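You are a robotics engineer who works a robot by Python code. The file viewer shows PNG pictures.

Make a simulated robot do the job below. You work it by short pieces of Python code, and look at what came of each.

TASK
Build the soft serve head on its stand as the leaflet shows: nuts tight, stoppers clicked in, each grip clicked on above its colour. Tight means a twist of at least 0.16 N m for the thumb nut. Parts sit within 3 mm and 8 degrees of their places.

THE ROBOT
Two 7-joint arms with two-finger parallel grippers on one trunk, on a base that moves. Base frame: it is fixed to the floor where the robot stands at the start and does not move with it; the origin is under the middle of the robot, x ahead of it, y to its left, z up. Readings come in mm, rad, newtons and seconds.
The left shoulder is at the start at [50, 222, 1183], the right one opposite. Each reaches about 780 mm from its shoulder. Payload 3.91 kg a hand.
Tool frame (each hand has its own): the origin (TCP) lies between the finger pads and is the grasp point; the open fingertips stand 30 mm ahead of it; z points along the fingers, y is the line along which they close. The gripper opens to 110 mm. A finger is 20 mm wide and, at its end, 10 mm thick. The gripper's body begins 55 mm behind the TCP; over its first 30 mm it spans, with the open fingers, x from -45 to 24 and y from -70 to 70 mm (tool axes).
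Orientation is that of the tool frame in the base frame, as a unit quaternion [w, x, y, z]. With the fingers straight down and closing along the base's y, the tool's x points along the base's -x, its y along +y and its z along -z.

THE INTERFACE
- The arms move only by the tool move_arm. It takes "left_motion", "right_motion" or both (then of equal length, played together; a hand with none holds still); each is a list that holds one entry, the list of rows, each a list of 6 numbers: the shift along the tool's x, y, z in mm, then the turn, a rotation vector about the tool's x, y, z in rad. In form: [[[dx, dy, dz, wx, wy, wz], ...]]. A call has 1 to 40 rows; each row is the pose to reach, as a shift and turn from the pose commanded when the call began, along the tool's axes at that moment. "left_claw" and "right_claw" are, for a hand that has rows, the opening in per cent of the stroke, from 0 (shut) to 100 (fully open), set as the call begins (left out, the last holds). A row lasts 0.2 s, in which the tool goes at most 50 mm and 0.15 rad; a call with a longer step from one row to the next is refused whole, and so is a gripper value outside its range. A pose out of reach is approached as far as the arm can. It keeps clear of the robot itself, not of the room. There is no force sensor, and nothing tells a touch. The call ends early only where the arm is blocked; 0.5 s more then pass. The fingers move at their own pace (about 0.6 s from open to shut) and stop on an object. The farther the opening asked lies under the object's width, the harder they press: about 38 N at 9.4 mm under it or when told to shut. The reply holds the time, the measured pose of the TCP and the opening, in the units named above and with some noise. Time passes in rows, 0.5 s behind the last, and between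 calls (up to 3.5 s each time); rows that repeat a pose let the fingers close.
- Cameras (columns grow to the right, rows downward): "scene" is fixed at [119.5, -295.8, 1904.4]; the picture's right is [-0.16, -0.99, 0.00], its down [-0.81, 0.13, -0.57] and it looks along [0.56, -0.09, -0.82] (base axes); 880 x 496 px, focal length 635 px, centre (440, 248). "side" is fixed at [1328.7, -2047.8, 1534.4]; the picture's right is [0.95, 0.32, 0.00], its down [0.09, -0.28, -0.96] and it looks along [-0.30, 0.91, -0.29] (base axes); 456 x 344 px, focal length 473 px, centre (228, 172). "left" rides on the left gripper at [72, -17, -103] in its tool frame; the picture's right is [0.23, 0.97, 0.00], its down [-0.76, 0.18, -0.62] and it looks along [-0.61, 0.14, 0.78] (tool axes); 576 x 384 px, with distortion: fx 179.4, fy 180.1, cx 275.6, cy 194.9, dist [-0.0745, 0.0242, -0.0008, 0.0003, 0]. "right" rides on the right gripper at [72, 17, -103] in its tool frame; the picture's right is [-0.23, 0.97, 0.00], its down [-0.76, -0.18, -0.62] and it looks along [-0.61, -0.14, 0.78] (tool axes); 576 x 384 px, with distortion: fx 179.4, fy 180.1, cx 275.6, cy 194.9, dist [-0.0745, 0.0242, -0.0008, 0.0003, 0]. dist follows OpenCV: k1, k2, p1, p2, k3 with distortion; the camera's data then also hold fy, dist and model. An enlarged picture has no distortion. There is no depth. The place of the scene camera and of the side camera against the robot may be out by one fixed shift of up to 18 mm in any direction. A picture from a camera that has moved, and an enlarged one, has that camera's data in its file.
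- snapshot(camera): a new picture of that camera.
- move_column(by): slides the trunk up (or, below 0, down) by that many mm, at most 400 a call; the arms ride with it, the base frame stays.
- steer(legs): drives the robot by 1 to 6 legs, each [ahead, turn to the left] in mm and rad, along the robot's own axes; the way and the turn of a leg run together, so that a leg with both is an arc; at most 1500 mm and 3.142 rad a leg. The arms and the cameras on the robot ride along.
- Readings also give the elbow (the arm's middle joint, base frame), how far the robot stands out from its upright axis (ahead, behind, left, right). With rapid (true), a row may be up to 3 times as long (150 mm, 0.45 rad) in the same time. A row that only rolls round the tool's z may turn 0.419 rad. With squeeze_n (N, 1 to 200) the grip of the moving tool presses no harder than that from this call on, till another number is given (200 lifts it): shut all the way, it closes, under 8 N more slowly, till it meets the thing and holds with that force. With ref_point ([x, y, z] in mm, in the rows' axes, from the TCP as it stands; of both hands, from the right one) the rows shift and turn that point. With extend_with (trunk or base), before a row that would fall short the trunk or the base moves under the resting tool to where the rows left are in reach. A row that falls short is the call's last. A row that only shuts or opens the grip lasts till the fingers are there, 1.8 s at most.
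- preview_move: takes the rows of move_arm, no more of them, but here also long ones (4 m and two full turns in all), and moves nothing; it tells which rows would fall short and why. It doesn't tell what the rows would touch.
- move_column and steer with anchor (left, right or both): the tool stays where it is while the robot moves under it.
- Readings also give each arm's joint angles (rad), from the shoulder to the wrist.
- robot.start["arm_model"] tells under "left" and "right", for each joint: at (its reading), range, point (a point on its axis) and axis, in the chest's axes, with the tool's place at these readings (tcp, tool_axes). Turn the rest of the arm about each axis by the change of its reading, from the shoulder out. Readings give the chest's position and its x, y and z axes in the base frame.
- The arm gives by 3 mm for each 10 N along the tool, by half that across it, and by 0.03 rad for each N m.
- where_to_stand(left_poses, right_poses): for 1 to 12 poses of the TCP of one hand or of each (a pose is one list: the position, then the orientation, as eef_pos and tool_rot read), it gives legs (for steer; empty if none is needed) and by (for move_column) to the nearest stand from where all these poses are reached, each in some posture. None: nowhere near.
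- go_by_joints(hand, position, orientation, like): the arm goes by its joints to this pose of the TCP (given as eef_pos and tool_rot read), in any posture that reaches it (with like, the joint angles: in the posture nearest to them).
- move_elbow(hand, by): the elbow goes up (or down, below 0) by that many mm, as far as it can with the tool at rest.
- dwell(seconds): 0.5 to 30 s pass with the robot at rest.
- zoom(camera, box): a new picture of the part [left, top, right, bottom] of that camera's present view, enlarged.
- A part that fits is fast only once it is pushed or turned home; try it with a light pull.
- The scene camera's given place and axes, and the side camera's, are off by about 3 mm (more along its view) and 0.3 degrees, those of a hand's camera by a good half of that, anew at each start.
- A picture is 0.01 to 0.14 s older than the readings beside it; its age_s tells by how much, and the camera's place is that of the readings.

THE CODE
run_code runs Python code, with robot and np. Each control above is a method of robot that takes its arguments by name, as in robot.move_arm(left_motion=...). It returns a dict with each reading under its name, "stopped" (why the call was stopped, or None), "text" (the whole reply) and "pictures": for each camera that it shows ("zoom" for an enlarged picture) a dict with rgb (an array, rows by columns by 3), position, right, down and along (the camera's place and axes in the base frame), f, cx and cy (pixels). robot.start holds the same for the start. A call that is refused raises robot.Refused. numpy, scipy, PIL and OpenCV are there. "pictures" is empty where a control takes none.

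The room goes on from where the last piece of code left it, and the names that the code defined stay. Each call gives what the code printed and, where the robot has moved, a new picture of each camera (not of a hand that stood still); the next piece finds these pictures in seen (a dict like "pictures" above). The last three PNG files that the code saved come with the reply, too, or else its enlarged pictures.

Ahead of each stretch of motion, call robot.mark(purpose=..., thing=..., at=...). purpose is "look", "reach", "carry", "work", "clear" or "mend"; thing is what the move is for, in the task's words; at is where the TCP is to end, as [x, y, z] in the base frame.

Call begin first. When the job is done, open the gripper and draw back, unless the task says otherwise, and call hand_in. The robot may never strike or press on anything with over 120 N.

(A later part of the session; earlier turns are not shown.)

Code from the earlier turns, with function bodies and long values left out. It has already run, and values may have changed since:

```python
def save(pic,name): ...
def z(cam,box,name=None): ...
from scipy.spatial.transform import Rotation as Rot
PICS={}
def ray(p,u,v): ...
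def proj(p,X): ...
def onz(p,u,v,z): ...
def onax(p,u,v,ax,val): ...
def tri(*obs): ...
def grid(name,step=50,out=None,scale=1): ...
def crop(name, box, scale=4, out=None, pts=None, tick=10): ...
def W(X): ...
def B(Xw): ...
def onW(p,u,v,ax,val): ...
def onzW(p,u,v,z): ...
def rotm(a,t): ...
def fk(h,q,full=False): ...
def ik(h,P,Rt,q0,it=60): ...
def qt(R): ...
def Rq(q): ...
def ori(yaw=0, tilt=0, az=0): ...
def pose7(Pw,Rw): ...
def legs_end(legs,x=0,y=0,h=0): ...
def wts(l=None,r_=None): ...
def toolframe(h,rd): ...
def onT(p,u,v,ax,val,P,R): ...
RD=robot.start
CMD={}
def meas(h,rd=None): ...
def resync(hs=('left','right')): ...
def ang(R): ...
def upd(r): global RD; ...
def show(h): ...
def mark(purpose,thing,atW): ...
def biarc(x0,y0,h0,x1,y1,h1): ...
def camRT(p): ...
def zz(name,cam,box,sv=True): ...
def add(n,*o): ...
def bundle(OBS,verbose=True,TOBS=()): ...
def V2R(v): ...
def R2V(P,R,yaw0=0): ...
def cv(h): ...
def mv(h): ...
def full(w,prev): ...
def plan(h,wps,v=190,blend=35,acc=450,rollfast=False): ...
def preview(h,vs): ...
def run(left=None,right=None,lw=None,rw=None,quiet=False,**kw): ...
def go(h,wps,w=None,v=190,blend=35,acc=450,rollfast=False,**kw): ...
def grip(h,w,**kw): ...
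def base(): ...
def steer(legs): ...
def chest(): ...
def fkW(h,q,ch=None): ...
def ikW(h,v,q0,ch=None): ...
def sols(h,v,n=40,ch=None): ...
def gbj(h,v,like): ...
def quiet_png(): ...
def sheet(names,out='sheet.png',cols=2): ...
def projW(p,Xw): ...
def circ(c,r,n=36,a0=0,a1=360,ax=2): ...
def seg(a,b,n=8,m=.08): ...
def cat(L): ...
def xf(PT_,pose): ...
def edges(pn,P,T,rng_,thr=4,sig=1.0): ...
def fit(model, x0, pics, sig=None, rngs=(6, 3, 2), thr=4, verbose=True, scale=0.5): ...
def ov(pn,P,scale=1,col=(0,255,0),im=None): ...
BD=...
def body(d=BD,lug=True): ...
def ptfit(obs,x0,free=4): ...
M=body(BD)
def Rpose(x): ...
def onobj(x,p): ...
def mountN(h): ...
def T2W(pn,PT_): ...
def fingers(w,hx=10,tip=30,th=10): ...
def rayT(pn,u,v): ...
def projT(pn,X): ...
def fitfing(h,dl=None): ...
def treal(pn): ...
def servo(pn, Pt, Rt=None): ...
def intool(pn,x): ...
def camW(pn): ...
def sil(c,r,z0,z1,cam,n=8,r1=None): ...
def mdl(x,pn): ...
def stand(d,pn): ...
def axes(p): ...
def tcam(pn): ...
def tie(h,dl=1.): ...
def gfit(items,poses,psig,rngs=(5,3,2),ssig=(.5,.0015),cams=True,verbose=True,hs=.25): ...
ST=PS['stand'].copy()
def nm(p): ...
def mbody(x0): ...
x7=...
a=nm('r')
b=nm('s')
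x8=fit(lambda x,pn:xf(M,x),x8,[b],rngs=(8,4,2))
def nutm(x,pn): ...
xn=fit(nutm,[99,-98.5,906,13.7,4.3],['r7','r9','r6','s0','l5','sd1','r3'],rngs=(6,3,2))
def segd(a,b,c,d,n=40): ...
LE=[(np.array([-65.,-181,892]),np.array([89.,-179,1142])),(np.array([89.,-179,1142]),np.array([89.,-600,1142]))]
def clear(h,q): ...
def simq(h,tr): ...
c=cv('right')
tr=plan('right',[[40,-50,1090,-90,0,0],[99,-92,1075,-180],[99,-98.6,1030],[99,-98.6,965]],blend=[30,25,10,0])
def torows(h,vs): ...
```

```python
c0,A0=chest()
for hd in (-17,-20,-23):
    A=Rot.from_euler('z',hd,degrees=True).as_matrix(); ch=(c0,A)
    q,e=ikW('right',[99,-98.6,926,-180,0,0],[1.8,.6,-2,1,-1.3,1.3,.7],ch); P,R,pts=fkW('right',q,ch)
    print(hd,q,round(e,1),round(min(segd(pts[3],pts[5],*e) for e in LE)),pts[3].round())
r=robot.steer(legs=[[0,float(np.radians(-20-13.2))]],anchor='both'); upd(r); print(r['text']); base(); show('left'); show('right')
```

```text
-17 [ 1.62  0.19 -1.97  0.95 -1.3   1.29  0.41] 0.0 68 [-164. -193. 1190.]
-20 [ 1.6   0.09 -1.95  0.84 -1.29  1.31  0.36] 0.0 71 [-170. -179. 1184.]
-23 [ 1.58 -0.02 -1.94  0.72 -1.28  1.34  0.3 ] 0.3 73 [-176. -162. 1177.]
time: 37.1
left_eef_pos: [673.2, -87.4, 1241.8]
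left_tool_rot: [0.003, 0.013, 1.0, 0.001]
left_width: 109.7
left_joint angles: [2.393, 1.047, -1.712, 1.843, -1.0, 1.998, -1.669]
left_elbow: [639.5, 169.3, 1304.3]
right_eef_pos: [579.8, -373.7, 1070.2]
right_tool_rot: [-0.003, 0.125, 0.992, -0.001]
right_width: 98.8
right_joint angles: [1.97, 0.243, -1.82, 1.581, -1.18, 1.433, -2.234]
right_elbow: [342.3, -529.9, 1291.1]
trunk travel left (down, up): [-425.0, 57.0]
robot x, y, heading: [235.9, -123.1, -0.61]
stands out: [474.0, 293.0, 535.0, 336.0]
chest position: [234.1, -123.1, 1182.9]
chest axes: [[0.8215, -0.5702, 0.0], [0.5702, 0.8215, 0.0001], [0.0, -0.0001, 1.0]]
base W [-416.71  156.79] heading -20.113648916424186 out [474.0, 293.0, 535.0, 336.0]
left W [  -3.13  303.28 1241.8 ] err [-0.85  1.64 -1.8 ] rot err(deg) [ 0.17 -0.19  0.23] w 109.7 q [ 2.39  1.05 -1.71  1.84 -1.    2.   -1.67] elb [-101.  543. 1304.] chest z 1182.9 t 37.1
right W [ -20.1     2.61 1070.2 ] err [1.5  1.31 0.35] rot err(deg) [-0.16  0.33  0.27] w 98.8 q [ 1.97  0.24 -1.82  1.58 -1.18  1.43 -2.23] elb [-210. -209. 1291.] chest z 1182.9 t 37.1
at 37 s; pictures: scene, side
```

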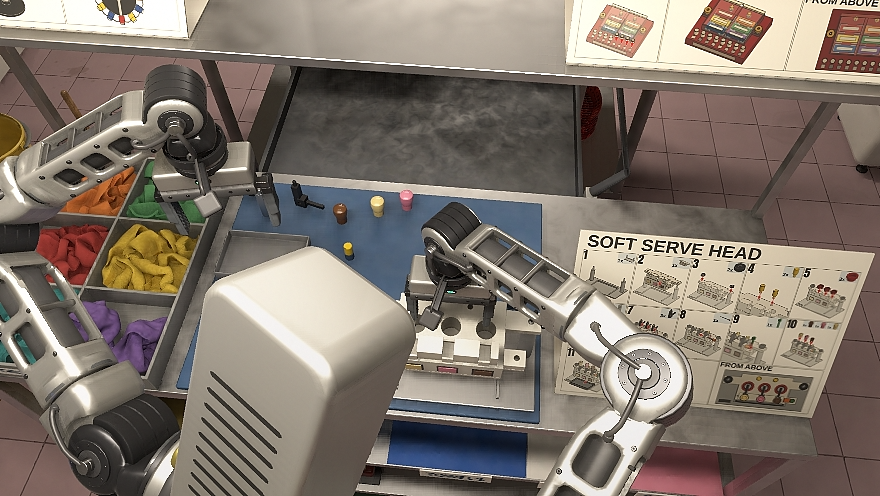

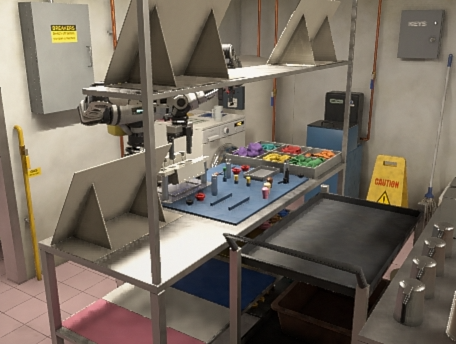

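```python
resync()
c=cv('right'); print(c)
wps=[[5,-15,1090,-25,0,0],[99,-90,1080,-180],[99,-98.6,1030],[99,-98.6,962]]
tr=plan('right',wps,blend=[20,25,10,0],rollfast=True,v=[150,170,150,130])
print(len(tr)); preview('right',tr+[np.array([99,-98.6,926,-180,0,0])])
print([clear('right',q) for q in simq('right',tr+[np.array([99,-98.6,926,-180,0,0])])[-2:]])
try: run(right=tr,rw=48)
except robot.Refused as e: print('refused',e)
```

```text
[ -20.1     2.61 1070.2     0.47   -0.33   -0.16]
18
preview right every row is in reach
[{'forearm': 78, 'hand': 81, 'elbow': [-169.0, -161.0, 1239.0]}, {'forearm': 74, 'hand': 83, 'elbow': [-165.0, -158.0, 1218.0]}]
refused row 2 steps farther than a row can; nothing moved
at 37 s; pictures: scene, side
```

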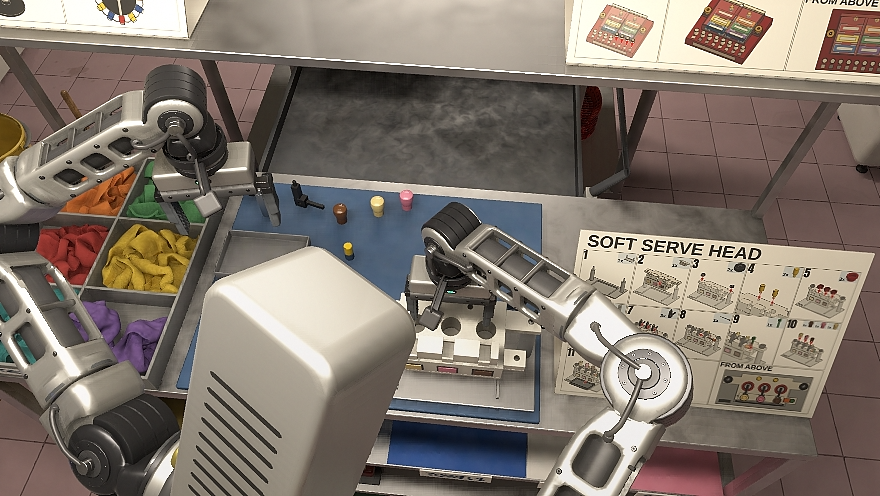

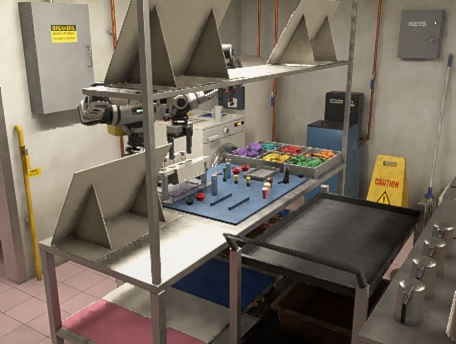

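```python
tr=plan('right',wps,blend=[40,60,10,0],v=[230,230,170,130],acc=700); print(len(tr))
run(right=tr,rw=48); print(clear('right',np.array(RD['right_joint angles'])))
def zpt(h,Xw,half=48,name=None):
    # zoom around a point of W
    if h in('left','right'):
        p=dict(robot.snapshot(camera=h)['pictures'][h],cam=h)
    else: p=PICS['s0_'+h]
    u,v=projW(p,Xw); H,Wd=p['rgb'].shape[:2]; hy=half*H/Wd
    u=np.clip(u,half,Wd-half); v=np.clip(v,hy,H-hy)
    n=name or nm(h[0]); zz(n,h,[u-half,v-hy,u+half,v+hy],sv=False); return n
def poly(c,r,a0,n=12,m=3):
    V=[np.array(c,float)+[r*np.cos(np.radians(a0+360/n*i)),r*np.sin(np.radians(a0+360/n*i)),0] for i in range(n+1)]
    return cat([seg(V[i],V[i+1],m,.2) for i in range(n)])
a=zpt('right',[99,-98.6,905],70)
xn2=fit(nutm,xn,[a],sig=[3,3,.3,.2,.5],rngs=(10,5,3)); print(tcam(a)[0])
sheet([ov(a,nutm(xn2,a)[0],scale=1.5)],cols=1)
```

```text
28
right W [100.37 -98.   960.8 ] err [ 1.37  0.6  -1.2 ] rot err(deg) [-0.13  0.1   0.13] w 48.2 q [ 1.75  0.05 -2.17  0.86 -1.03  1.27  0.32] elb [-171. -170. 1225.] chest z 1183.3 t 43.1
{'forearm': 77, 'hand': 81, 'elbow': [-170.0, -170.0, 1227.0]}
fit [ 99.34 -98.95 906.97  14.12   5.53] | r_12 43/52 med 0.27
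[ 99.74 -98.28 960.28]
at 43 s; pictures: scene, right, side, sheet.png
```

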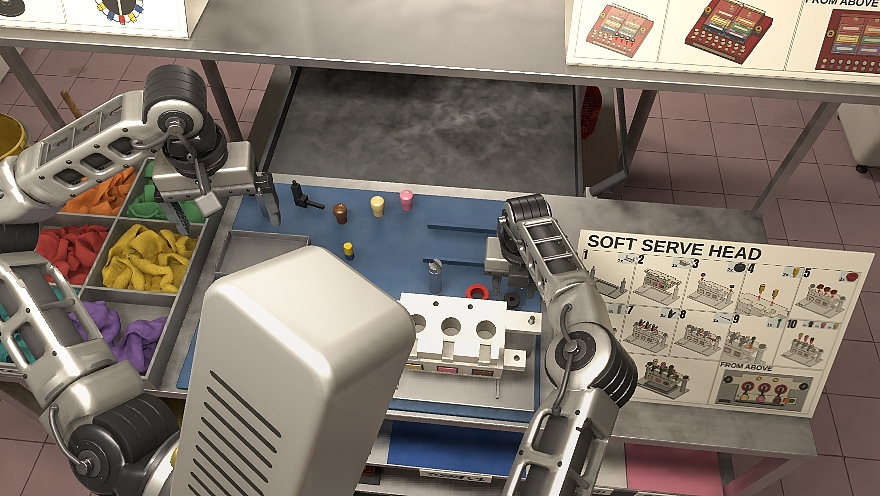

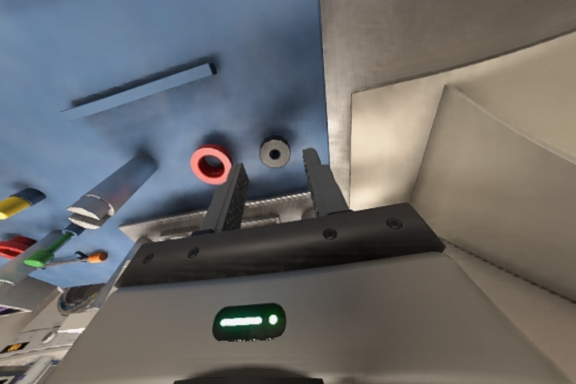

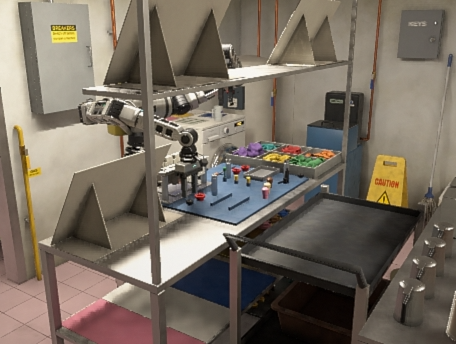

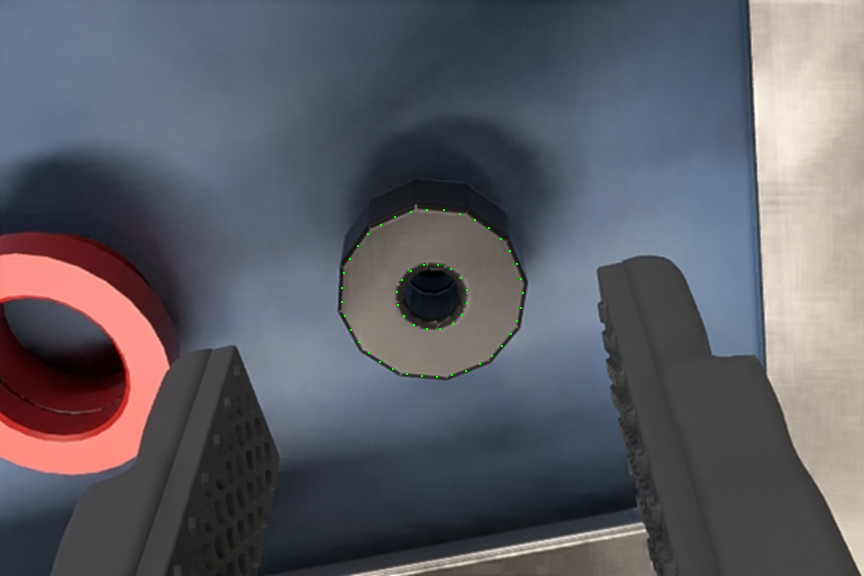

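```python
vg=servo(a,[99.25,-98.85,926.5]); print(vg)
go('right',[vg],v=80)
grip('right',0,squeeze_n=20)
b=zpt('right',[99,-98.6,905],60)
xn3=fit(nutm,[99.3,-98.9,907,14.12,5.53],[b],sig=[3,3,.3,.1,.1],rngs=(12,6,3))
def inT(pn,Xw): P,R=tcam(pn); return (np.array(Xw[:3])-P)@R
print(tcam(b)[0],inT(b,xn3))
sheet([ov(b,nutm(xn3,b)[0],scale=1.5)],cols=1)
```

```text
[  98.51  -99.17  928.22 -180.     -0.      0.  ]
right W [ 98.52 -99.21 927.2 ] err [ 0.01 -0.04 -1.02] rot err(deg) [-0.13  0.1   0.13] w 48.2 q [ 1.69  0.04 -2.19  0.84 -1.05  1.22  0.32] elb [-166. -169. 1206.] chest z 1183.3 t 44.3
right W [ 98.29 -99.89 927.4 ] err [-0.22 -0.72 -0.82] rot err(deg) [-0.13  0.1   0.13] w 28.6 q [ 1.69  0.04 -2.19  0.84 -1.05  1.22  0.32] elb [-166. -169. 1206.] chest z 1183.3 t 45.5
fit [100.23 -98.86 907.02  14.44   5.46] | r_13 29/52 med 0.77
[ 99.86 -98.86 927.22] [ 0.37 -0.09 20.2 ]
at 46 s; pictures: scene, right, side, sheet.png
```

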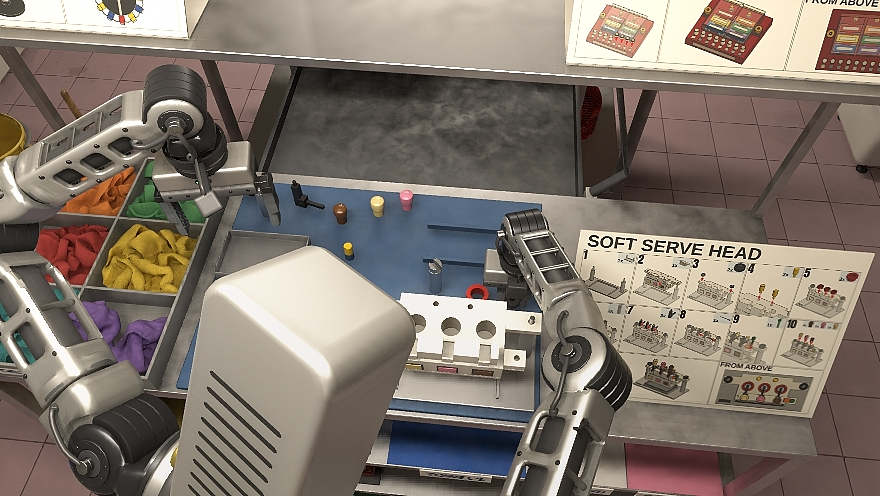

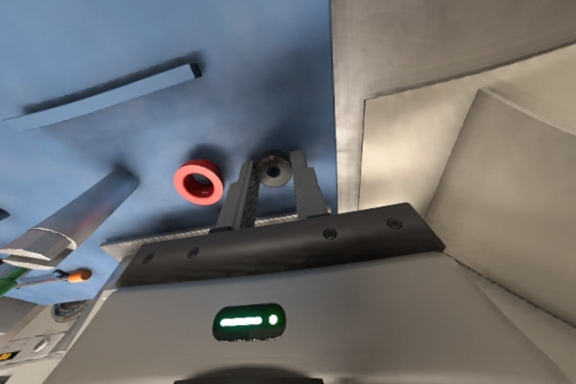

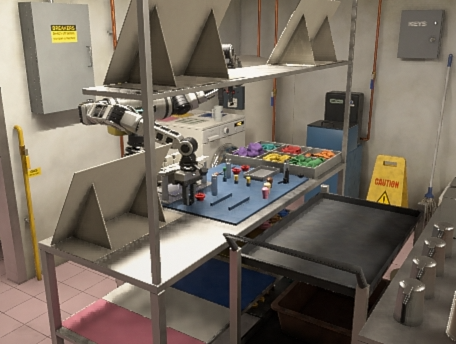

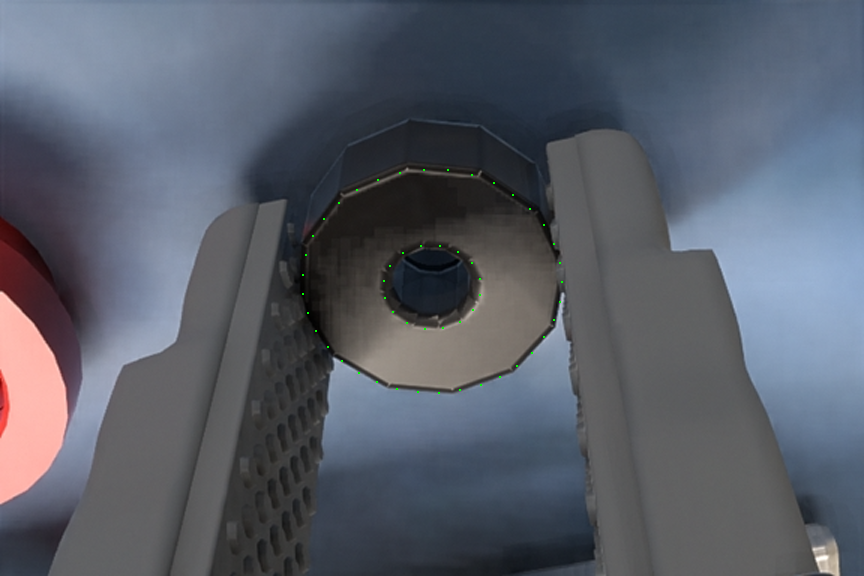

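```python
NUT=inT(b,xn3)
def bodyfull():
    d=BD; L=[circ([0,s*125,0],d['er'],16) for s in(1,-1)]+[circ([d['sx'],s*d['sy'],0],d['sr'],16) for s in(1,-1)]
    L+=[circ([d['bx'],y,0],d['br'],28) for y in(-55,0,55)]+[circ([d['tx'],d['ty'],d['tz']],d['tr'],20)]
    L+=[seg([30,-85,0],[30,85,0],30,.03),seg([-80,-85,0],[-80,85,0],30,.03)]
    for s in(1,-1):
        L+=[seg([16,s*85,0],[16,s*141,0],12),seg([-16,s*85,0],[-16,s*141,0],12),seg([-16,s*141,0],[16,s*141,0],10),seg([16,s*85,0],[30,s*85,0],4),seg([-49,s*85,0],[-17,s*85,0],8)]
        for a,b_ in((s*8.7,s*46.3),(s*63.7,s*75)):
            n=10 if abs(a)<20 else 4
            L+=[seg([-76,a,35],[-76,b_,35],n),seg([-50,a,35],[-50,b_,35],n),seg([-76,a,35],[-50,a,35],8),seg([-76,b_,35],[-50,b_,35],8)]
    L+=[seg([-80,85,0],[-49,85,0],8),seg([-76,-86,6],[-76,-118,6],8),seg([-50,-86,6],[-50,-118,6],8),seg([-76,-118,6],[-50,-118,6],8)]
    return cat(L)
MF=bodyfull()
BOXB=[([-80,-85,-58],[30,85,0]),([-16,-141,-14],[16,141,0]),([-76,-118,-14],[-50,-85,6])]+[([-76,min(a,b_),0],[-50,max(a,b_),35]) for a,b_ in((8.7,46.3),(-8.7,-46.3),(63.7,75),(-63.7,-75))]
EXTRA=[]   # boxes of fitted parts, in the head's frame
def hitbox(c,P,lo,hi,m=0):
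    lo=np.array(lo,float)-m;hi=np.array(hi,float)+m; d=P-c; d=np.where(abs(d)<1e-9,1e-9,d)
    t1=(lo-c)/d;t2=(hi-c)/d; tn=np.minimum(t1,t2).max(1);tf=np.maximum(t1,t2).min(1)
    return (tn<tf)&(tn<1)&(tf>0)
HELD={'left':[],'right':[]}
def gripvis(pn,P,m=1.5,held=True):
    ok=np.ones(len(P),bool); cam=camW(pn); h0=PICS[pn]['cam']
    for h in('left','right'):
        if h==h0: Pt,Rt=tcam(pn); w=PICS[pn].get('width',110)
        else: Pt,Rt=meas(h); w=RD[h+'_width']
        c=(cam-Pt)@Rt; Q=(P-Pt)@Rt
        bx=[([-45,-60,-140],[24,60,-55])]+(HELD[h] if held else [])
        for s in(1,-1):
            for th,z1 in((10.5,30),(15.5,4)): bx.append(([-10,min(s*w/2,s*(w/2+th)),-55],[10,max(s*w/2,s*(w/2+th)),z1]))
        if h!=h0: bx+=[([55,-35,-135],[100,35,-90]),([-45,-45,-230],[45,45,-140])]
        for lo,hi in bx: ok&=~hitbox(c,Q,lo,hi,m)
    return ok
def visible(pn,Mm,x):
    P=xf(Mm,x)[0]; ok=gripvis(pn,P); R=Rpose(x); c=(camW(pn)-x[:3])@R
    for lo,hi in BOXB: ok&=~hitbox(c,Mm[0],lo,hi,-.4)
    for lo,hi in EXTRA: ok&=~hitbox(c,Mm[0],lo,hi,.5)
    Rc,cc=camRT(PICS[pn]); ok&=((B(P)-cc)@Rc.T)[:,2]>10
    return Mm[0][ok],Mm[1][ok]
def fitbody(pn,x0,rngs=(10,5,3,2),sig=(3,3,3,.5,.5,.5),verbose=True):
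    Mm=visible(pn,MF,np.array(x0,float)); PICS[pn]['Mm']=Mm
    x=fit(lambda x,p:xf(Mm,x),x0,[pn],rngs=rngs,sig=sig,verbose=verbose); PICS[pn]['xb']=x; return x
def ovb(pn,scale=1,extra=None):
    P=xf(PICS[pn]['Mm'],PICS[pn]['xb'])[0]; im=ov(pn,P,scale)
    if extra is not None: im=ov(pn,extra,scale,(255,0,255),im)
    return im
zz('s8','scene',[400,285,555,385],sv=False); zz('sd8','side',[150,150,226,212],sv=False)
XB=fit(lambda x,pn:xf(visible(pn,MF,x8),x),x8,['s8'],rngs=(6,3,2),sig=[1,1,1,.3,.3,2])
STUDR=onobj(ST,[0,-125,28.3]); STUDL=onobj(ST,[0,125,28.3]); print(STUDR,STUDL)
mark('carry','thumb nut',[STUDR[0],STUDR[1],1046])
tr=plan('right',[[98.5,-99,1075,-180,0,0],[STUDR[0],STUDR[1],1085,10],[STUDR[0],STUDR[1],1068]],blend=[50,12,0],v=[200,230,80],acc=600)
preview('right',tr); print(len(tr),[ (q[6].round(2),clear('right',q)['hand']) for q in simq('right',tr)[::4]])
```

```text
fit [  -0.51    2.03 1010.83    0.24    0.04   -7.98] | s8 354/472 med 0.23
[   0.88 -123.45 1023.2 ] [  -0.19  126.55 1023.2 ]
preview right every row is in reach
29 [(np.float64(0.32), 81), (np.float64(0.15), 79), (np.float64(-0.35), 75), (np.float64(-0.85), 74), (np.float64(-1.37), 77), (np.float64(-1.88), 82), (np.float64(-2.41), 90), (np.float64(-2.7), 88)]
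at 46 s; pictures: scene, side, 164_zoom.png, 165_zoom.png
```

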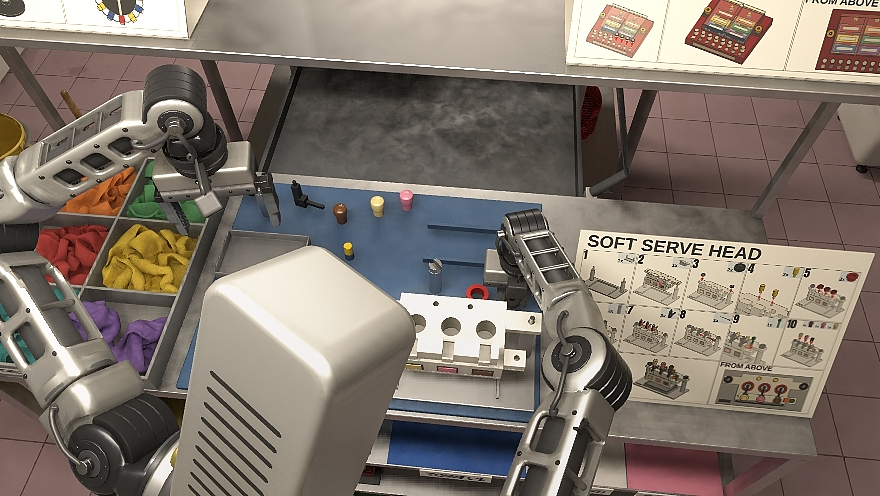

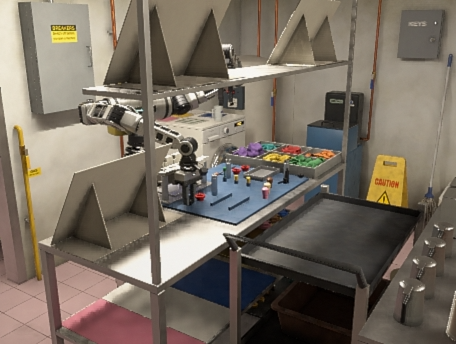

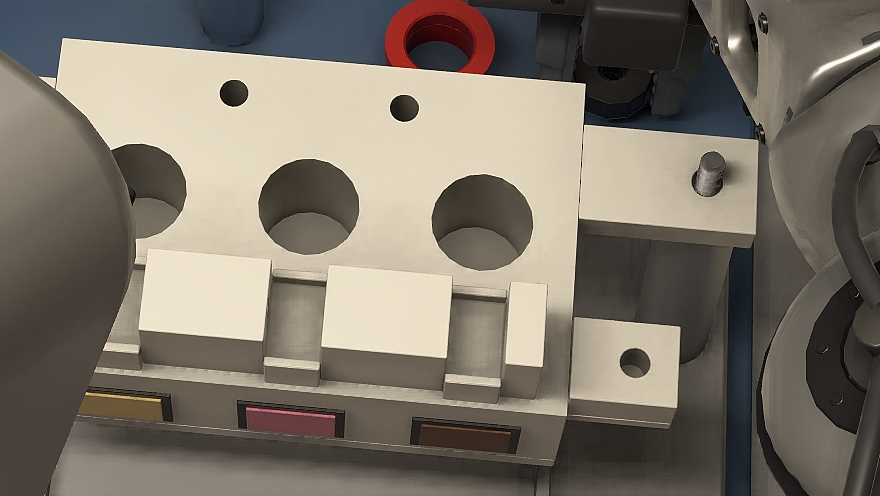

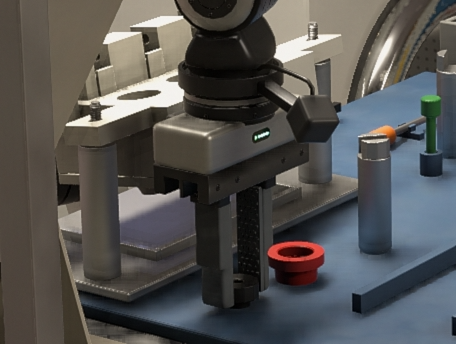

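```python
def gripper_pts(w=30):
    P=[]
    for x in(-45,24):
        for y in np.linspace(-60,60,7):
            for zq in(-55,-75,-95): P.append([x,y,zq])
    for y in(-60,60):
        for x in(-22,0):
            for zq in(-55,-75,-95): P.append([x,y,zq])
    return np.array(P,float)
def handclear(h,vs):
    G=gripper_pts(); s=1 if h=='right' else -1; a,b_=LE[0]; E=np.r_[a+(b_-a)*np.linspace(0,1,150)[:,None],b_+np.linspace(0,1,30)[:,None]*[0,-100,0]]
    o=[]
    for v in vs:
        R=V2R(v); Q=G@R.T+v[:3]; cm=R@[80,19*s,-113]+v[:3]
        o.append((round(np.sqrt(((Q[:,None]-E[None])**2).sum(-1).min())),round(np.linalg.norm(E-cm,axis=1).min()-22)))
    return o
tr=plan('right',[[98,-96,1000,-180,0,0],[92,-88,1078,-178],[55,-88,1085,-125],[STUDR[0],STUDR[1],1085,10],[STUDR[0],STUDR[1],1068]],blend=[30,25,40,12,0],v=[200,200,230,230,80],acc=700)
print(handclear('right',tr))
print(handclear('right',[np.r_[STUDR[:2],1043,y,0,0] for y in range(10,-340,-20)]))
run(right=tr)
HELD['right']=[([-15,-15,20],[15,15,35])]
a=nm('r'); zz(a,'right',[170,30,500,250],sv=False); xb_=fitbody(a,XB)
def toolrel(pn,XBw):
    # tool pose in the calibrated world, by way of the head seen in picture pn
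    P,R=tcam(pn); x=PICS[pn]['xb']; D=Rpose(XBw)@Rpose(x).T
    return np.array(XBw[:3])+D@(P-x[:3]),D@R
P,R=toolrel(a,XB); print(tcam(a)[0],P, 'nut base - stud',P+R@(NUT+[0,0,15])-STUDR)
s_=zpt('scene',STUDR+[0,0,10],50); d_=zpt('side',STUDR+[0,0,10],38)
sheet([ovb(a),s_,d_])
```

```text
[(33, 115), (23, 99), (25, 89), (28, 91), (31, 102), (29, 107), (28, 112), (26, 117), (23, 123), (21, 128), (21, 134), (21, 139), (23, 142), (27, 146), (33, 149), (38, 152), (41, 155), (44, 157), (46, 160), (47, 162), (47, 163), (46, 164), (45, 165), (43, 165), (40, 165), (38, 165), (33, 164), (29, 163), (25, 160), (19, 154)]
[(7, 142), (22, 149), (32, 152), (35, 150), (28, 143), (11, 129), (18, 110), (22, 86), (18, 59), (23, 31), (40, 8), (50, 9), (54, 31), (49, 57), (32, 79), (17, 100), (22, 117), (18, 131)]
right W [   1.02 -123.59 1067.3 ] err [ 0.14 -0.14 -0.7 ] rot err(deg) [ 0.05 -0.22 -0.09] w 28.6 q [ 1.9   0.49 -1.8   1.5  -1.28  1.53 -2.7 ] elb [-243. -276. 1261.] chest z 1181.4 t 52.0
fit [   0.66    2.64 1010.48    0.21   -0.     -7.98] | r_14 280/403 med 0.22
[   1.36 -122.57 1066.54] [   0.28 -123.22 1066.8 ] nut base - stud [-0.83  0.08  8.4 ]
at 52 s; pictures: scene, right, side, sheet.png
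```

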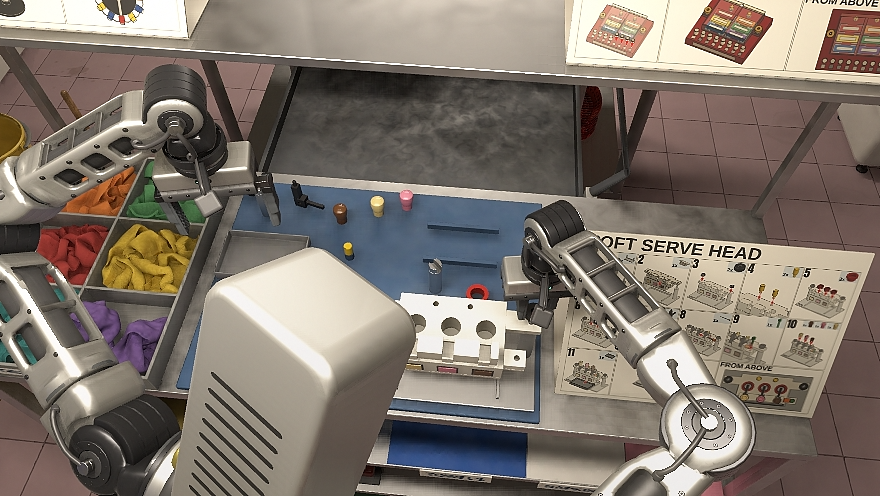

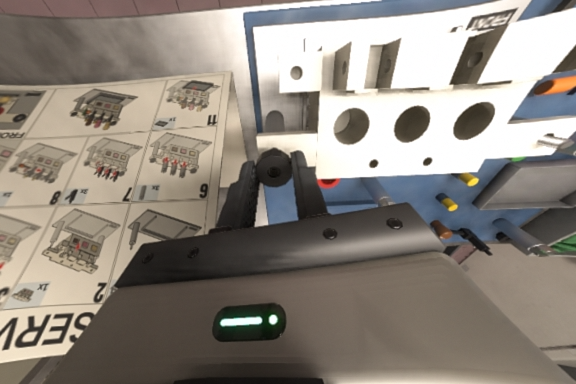

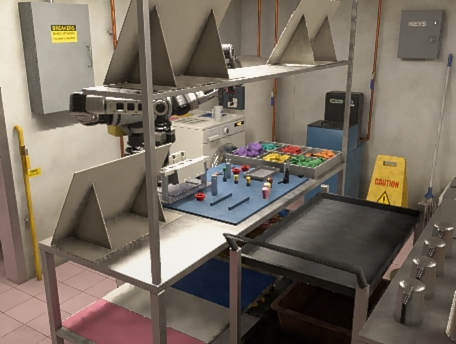

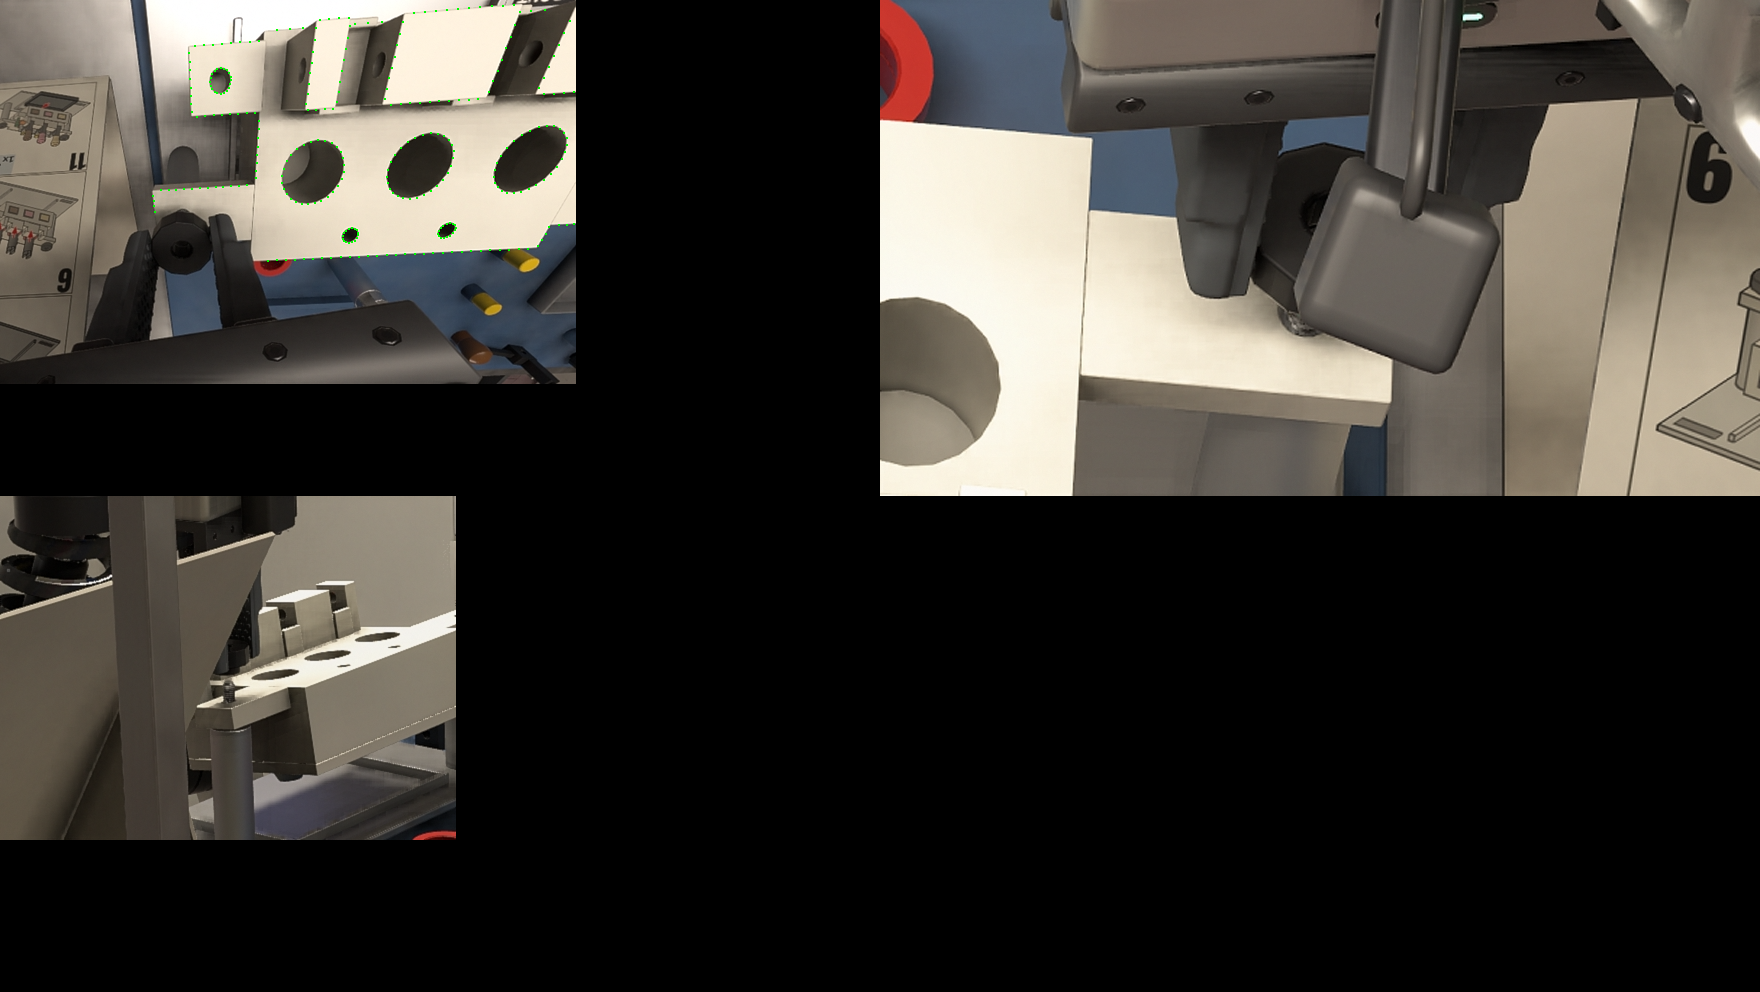

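```python
def nutT(x,pn):
    return T2W(pn,cat([circ([x[0],x[1],x[2]],14.4,36),circ([x[0],x[1],x[2]],5.46,16)]))
def nutstate(h,stud,pic=True):
    global XB
    a=nm(h[0]); zz(a,h,[110,30,470,270],sv=False); x=fitbody(a,XB,rngs=(14,8,4,2),sig=(3,3,3,.5,.5,3))
    b=nm(h[0]); zz(b,h,[225,135,325,202],sv=False)
    P,R=tcam(a)
    print('tcam',P,'cmd',cv(h)[:4],'nut base - stud top',P+R@(NUT+[0,0,15])-stud,'head',x)
    return a,b
c=cv('right'); go('right',[c+[.6,-.1,-5,-6,0,0],c+[.6,-.1,-14,-10,0,0]],v=30,blend=3)
a,b=nutstate('right',STUDR); d_=zpt('side',STUDR+[0,0,10],38)
sheet([ovb(a),ov(b,nutT(NUT,b)[0]),d_])
```

```text
right W [  -0.05 -123.46 1052.7 ] err [-1.53  0.09 -1.3 ] rot err(deg) [-0.05 -0.47 -0.11] w 28.3 q [ 1.88  0.5  -1.81  1.51 -1.3   1.49 -2.52] elb [-249. -273. 1259.] chest z 1181.3 t 54.8
fit [  -0.35    2.11 1011.66    0.13   -0.12   -8.04] | r_17 206/405 med 0.19
tcam [   0.57 -123.32 1053.37] cmd [   1.48 -123.55 1054.     -0.  ] nut base - stud top [-0.46  0.   -5.04] head [  -0.35    2.11 1011.66    0.13   -0.12   -8.04]
at 55 s; pictures: scene, right, side, sheet.png
```

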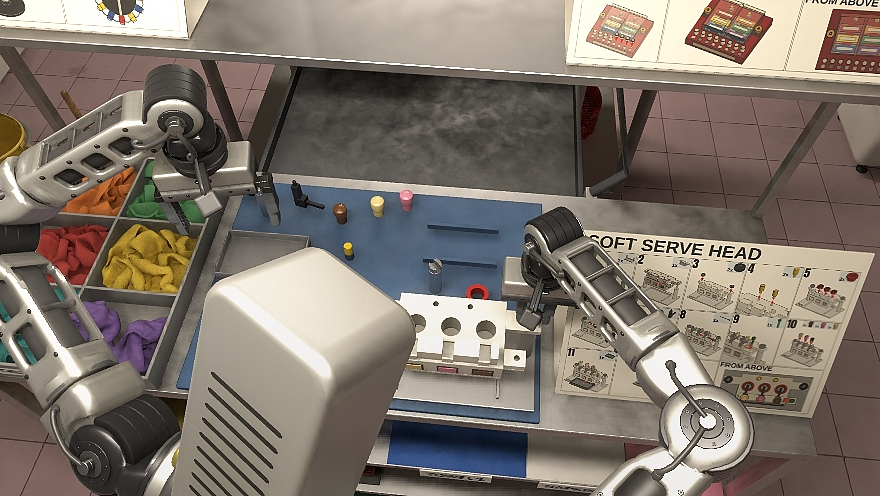

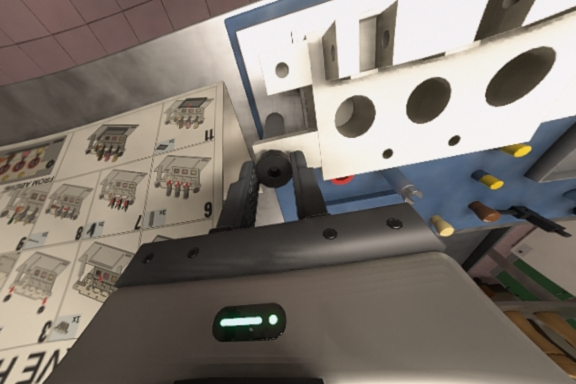

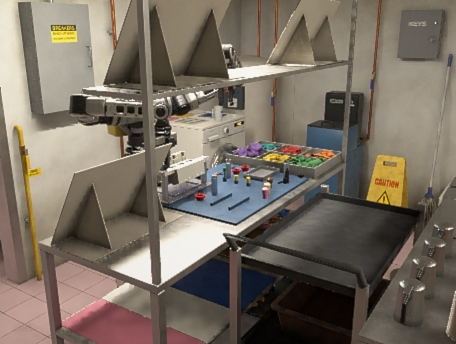

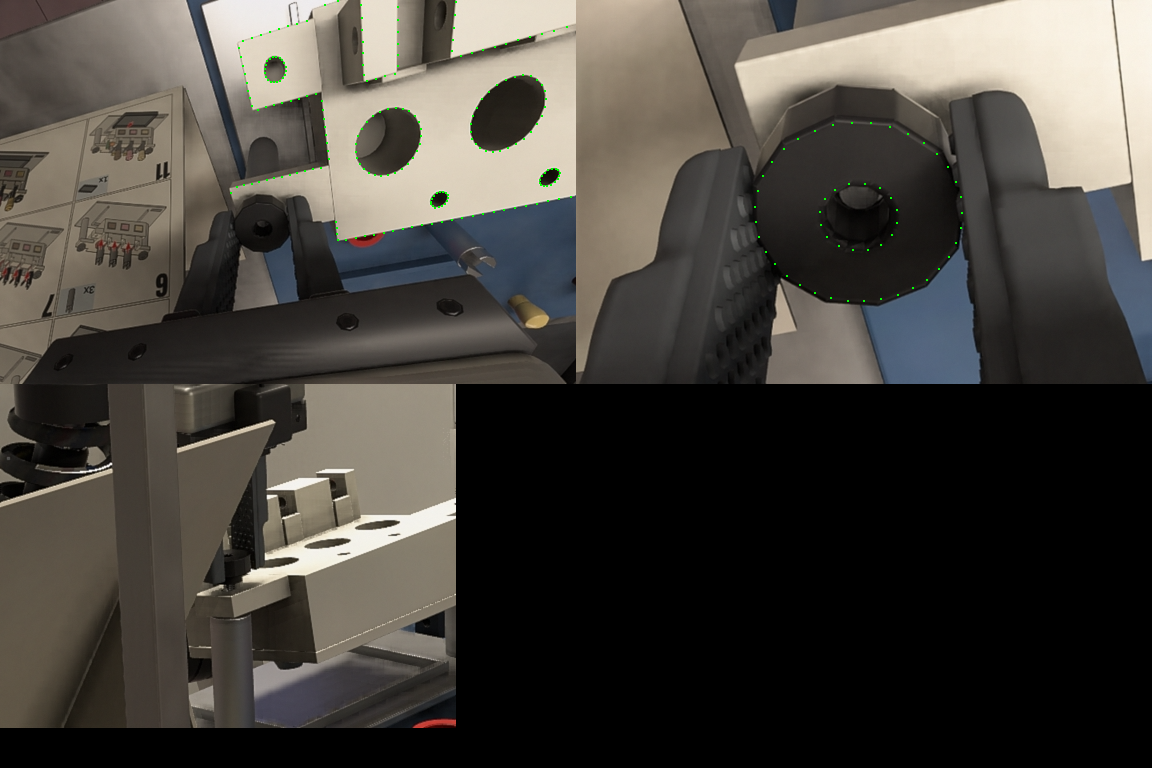

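```python
c=cv('right'); go('right',[c+[0,0,-8.5,0,0,0]],v=20)
XB=np.array([-.4,2.1,1010,.25,0,-4.]); 
def nutstate(h,stud):
    a=nm(h[0]); zz(a,h,[110,30,470,270],sv=False)
    best=None
    for pt in (0,-2,-4,-6,-8):
        x=fitbody(a,[XB[0],XB[1],1009+abs(pt)*.25,.25,0,pt],rngs=(8,4,2),sig=(3,3,3,.5,.5,3),verbose=False)
        e,n,ok=edges(a,*xf(PICS[a]['Mm'],x),2); sc=(abs(((projW(a,xf(PICS[a]['Mm'],x)[0])-e)*n).sum(1))[ok]<.6).sum()
        if best is None or sc>best[0]: best=(sc,x)
    x=fitbody(a,best[1],rngs=(3,2),sig=(3,3,3,.5,.5,3))
    b=nm(h[0]); zz(b,h,[225,135,325,202],sv=False)
    P,R=tcam(a)
    print('tcam',P,'cmd',cv(h)[:4],'nut base - stud top',P+R@(NUT+[0,0,15])-stud,'tool above head',P[2]-x[2])
    return a,b
a,b=nutstate('right',STUDR); d_=zpt('side',STUDR+[0,0,10],38)
sheet([ovb(a),ov(b,nutT(NUT,b)[0]),d_])
```

```text
right W [   1.4  -123.08 1050.5 ] err [-0.08  0.47  5.  ] rot err(deg) [ 0.04 -0.34 -0.34] w 27.7 q [ 1.87  0.49 -1.81  1.5  -1.3   1.49 -2.51] elb [-243. -274. 1257.] chest z 1182.2 t 55.9
fit [  -0.39    1.87 1011.05    0.16   -0.11   -7.99] | r_20 203/405 med 0.19
tcam [   0.78 -123.68 1050.22] cmd [   1.48 -123.55 1045.5    -0.  ] nut base - stud top [-0.22 -0.39 -8.18] tool above head 39.173994598776744
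at 56 s; pictures: scene, side, sheet.png
```

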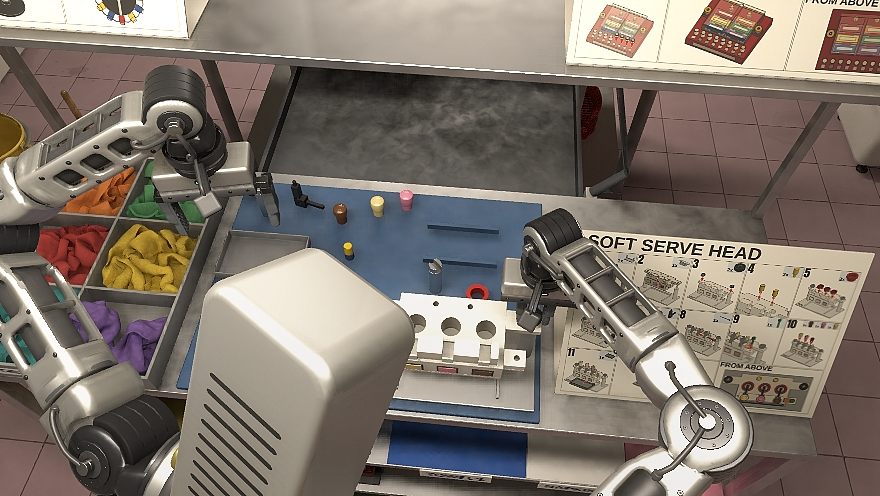

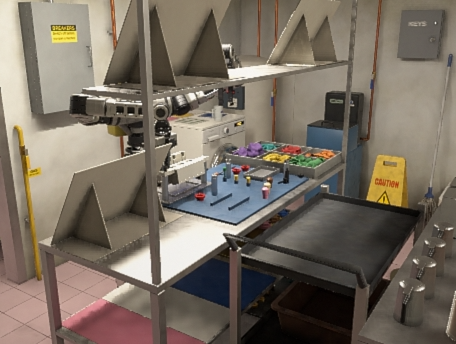

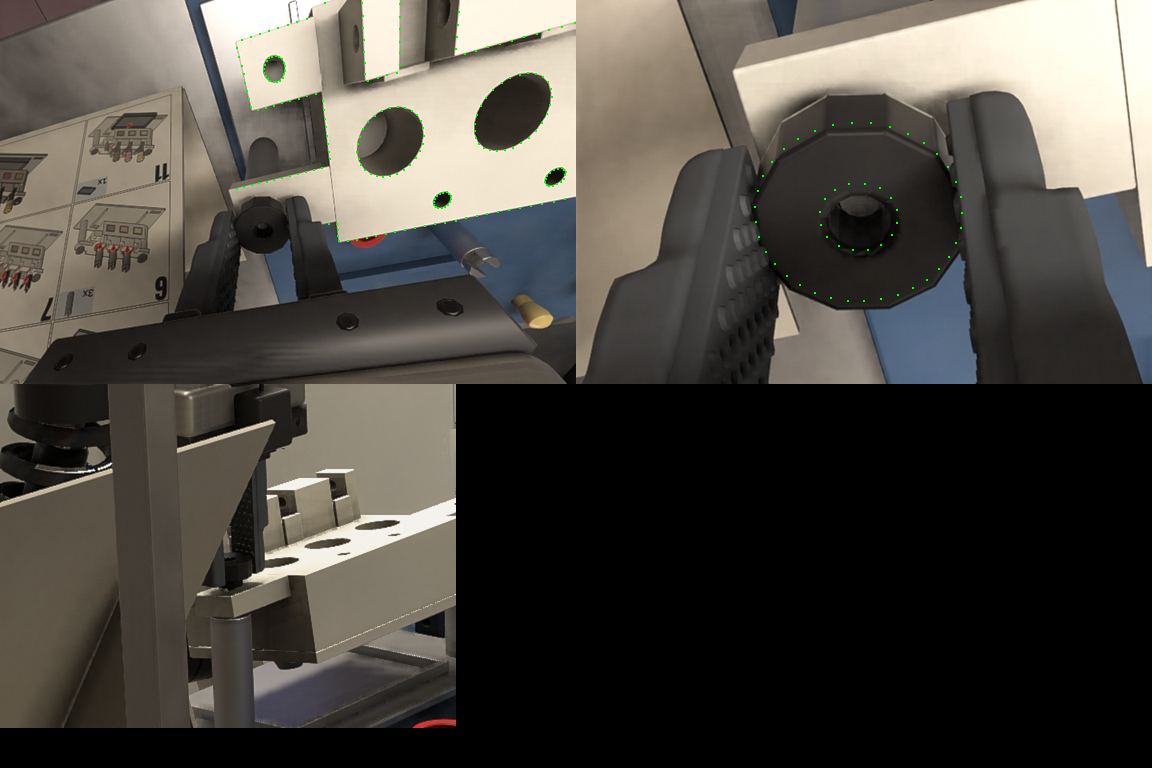

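```python
mark('work','thumb nut',[STUDR[0],STUDR[1],1047])
def rollrows(h,yaw1,step=17):
    c=cv(h); n=int(np.ceil(abs(yaw1-c[3])/step))+1
    w=np.ones(n); w[0]=w[-1]=.5; s=np.cumsum(w)/w.sum()
    return [np.r_[c[:3],c[3]+(yaw1-c[3])*t,c[4:]] for t in s]
c=cv('right'); c1=c+[-.4,0,1.5,-3,0,0]
old=CMD['right']; CMD['right']=(c1[:3],V2R(c1)); rr=rollrows('right',-170); CMD['right']=old
run(right=[c1]+rr)
XB=np.array([-.4,2.1,1011,.25,0,-8.])
a,b=nutstate('right',STUDR); d_=zpt('side',STUDR+[0,0,10],38)
sheet([ovb(a),ov(b,nutT(NUT,b)[0]),d_])
```

```text
right W [   1.02 -123.59 1049.7 ] err [-0.06 -0.04  2.7 ] rot err(deg) [-0.17 -0.27  0.02] w 27.1 q [ 2.05  0.43 -2.1   1.51 -1.11  1.31  0.38] elb [-247. -255. 1302.] chest z 1182.8 t 58.7
fit [   2.16    1.98 1010.65   -0.04    0.21   -8.04] | r_23 141/278 med 0.21
tcam [   3.25 -123.48 1048.36] cmd [   1.08 -123.55 1047.   -170.  ] nut base - stud top [  2.93   0.03 -10.04] tool above head 37.707939131572175
at 59 s; pictures: scene, right, side, sheet.png
```

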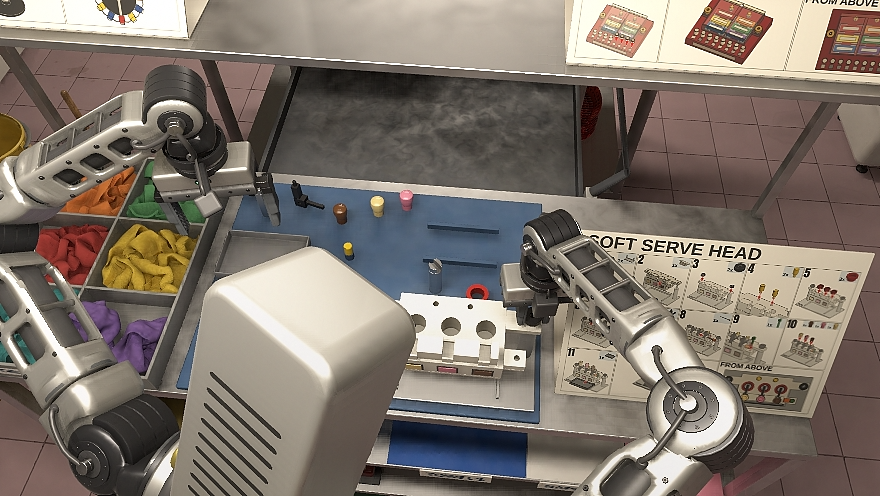

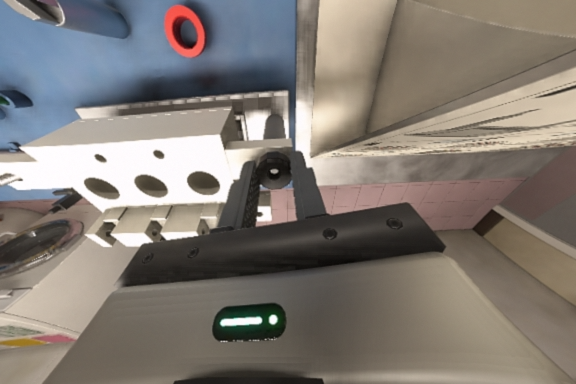

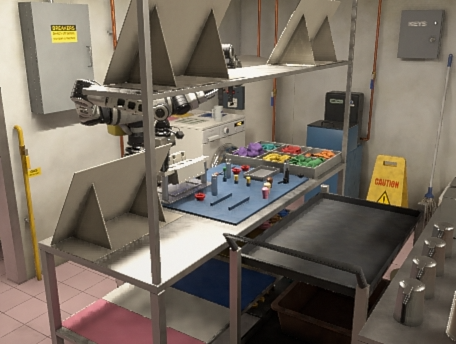

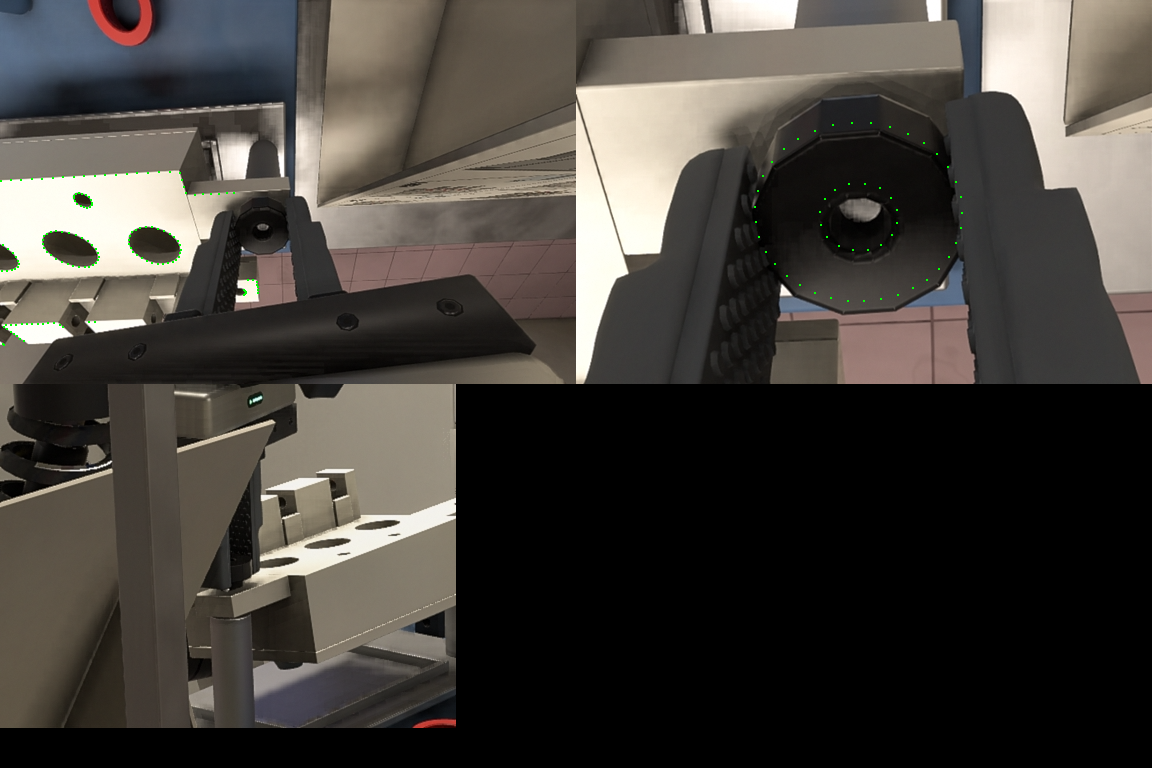

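```python
def nutP(x,pn,R=None):
    L=[poly([x[0],x[1],x[2]],R or NR,x[3],12,5)]
    return T2W(pn,cat(L))
def fitnut(pn,x0,R=None,sig=(2,2,3,30)):
    best=None
    for ph in range(0,30,5):
      for dz in(0,-2.5):
        x=fit(lambda x,p:nutP(x,p,R),[x0[0],x0[1],x0[2]+dz,ph],[pn],sig=sig,rngs=(6,3,2),verbose=False,thr=2)
        e,n,ok=edges(pn,*nutP(x,pn,R),2,2); sc=(abs(((projW(pn,nutP(x,pn,R)[0])-e)*n).sum(1))[ok]<.6).sum()
        if best is None or sc>best[0]: best=(sc,x)
    print(pn,'nut in tool',best[1],best[0]); return best[1]
NR=14.6
x=fit(lambda x,p:nutP([x[0],x[1],NUT[2],x[2]],p,x[3]),[.37,-.09,15,14.7],['r_13'],rngs=(6,3,2)); 
for R_ in(14.5,15.):
  for n in ['r_13','r_18','r_21','r_24']: PICS[n]['xn']=fitnut(n,NUT,R_)
sheet([ov(n,nutP(PICS[n]['xn'],n,15.)[0]) for n in ['r_13','r_18','r_21','r_24']])
```

```text
fit [ 0.27 -0.    5.29 14.92] | r_13 44/60 med 0.31
r_13 nut in tool [ 1.82  0.38 17.6   3.87] 41
r_18 nut in tool [ 3.69  0.74 14.15  2.49] 38
r_21 nut in tool [ 1.27  0.5  16.06 -3.54] 40
r_24 nut in tool [ 2.35  0.71 13.73 -6.7 ] 40
r_13 nut in tool [-0.57 -0.26 21.65  3.83] 40
r_18 nut in tool [ 1.3   0.13 18.18  2.45] 37
r_21 nut in tool [ 0.63  0.23 17.71 -3.71] 42
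r_24 nut in tool [-0.05  0.1  17.68 23.28] 41
at 59 s; pictures: sheet.png
```

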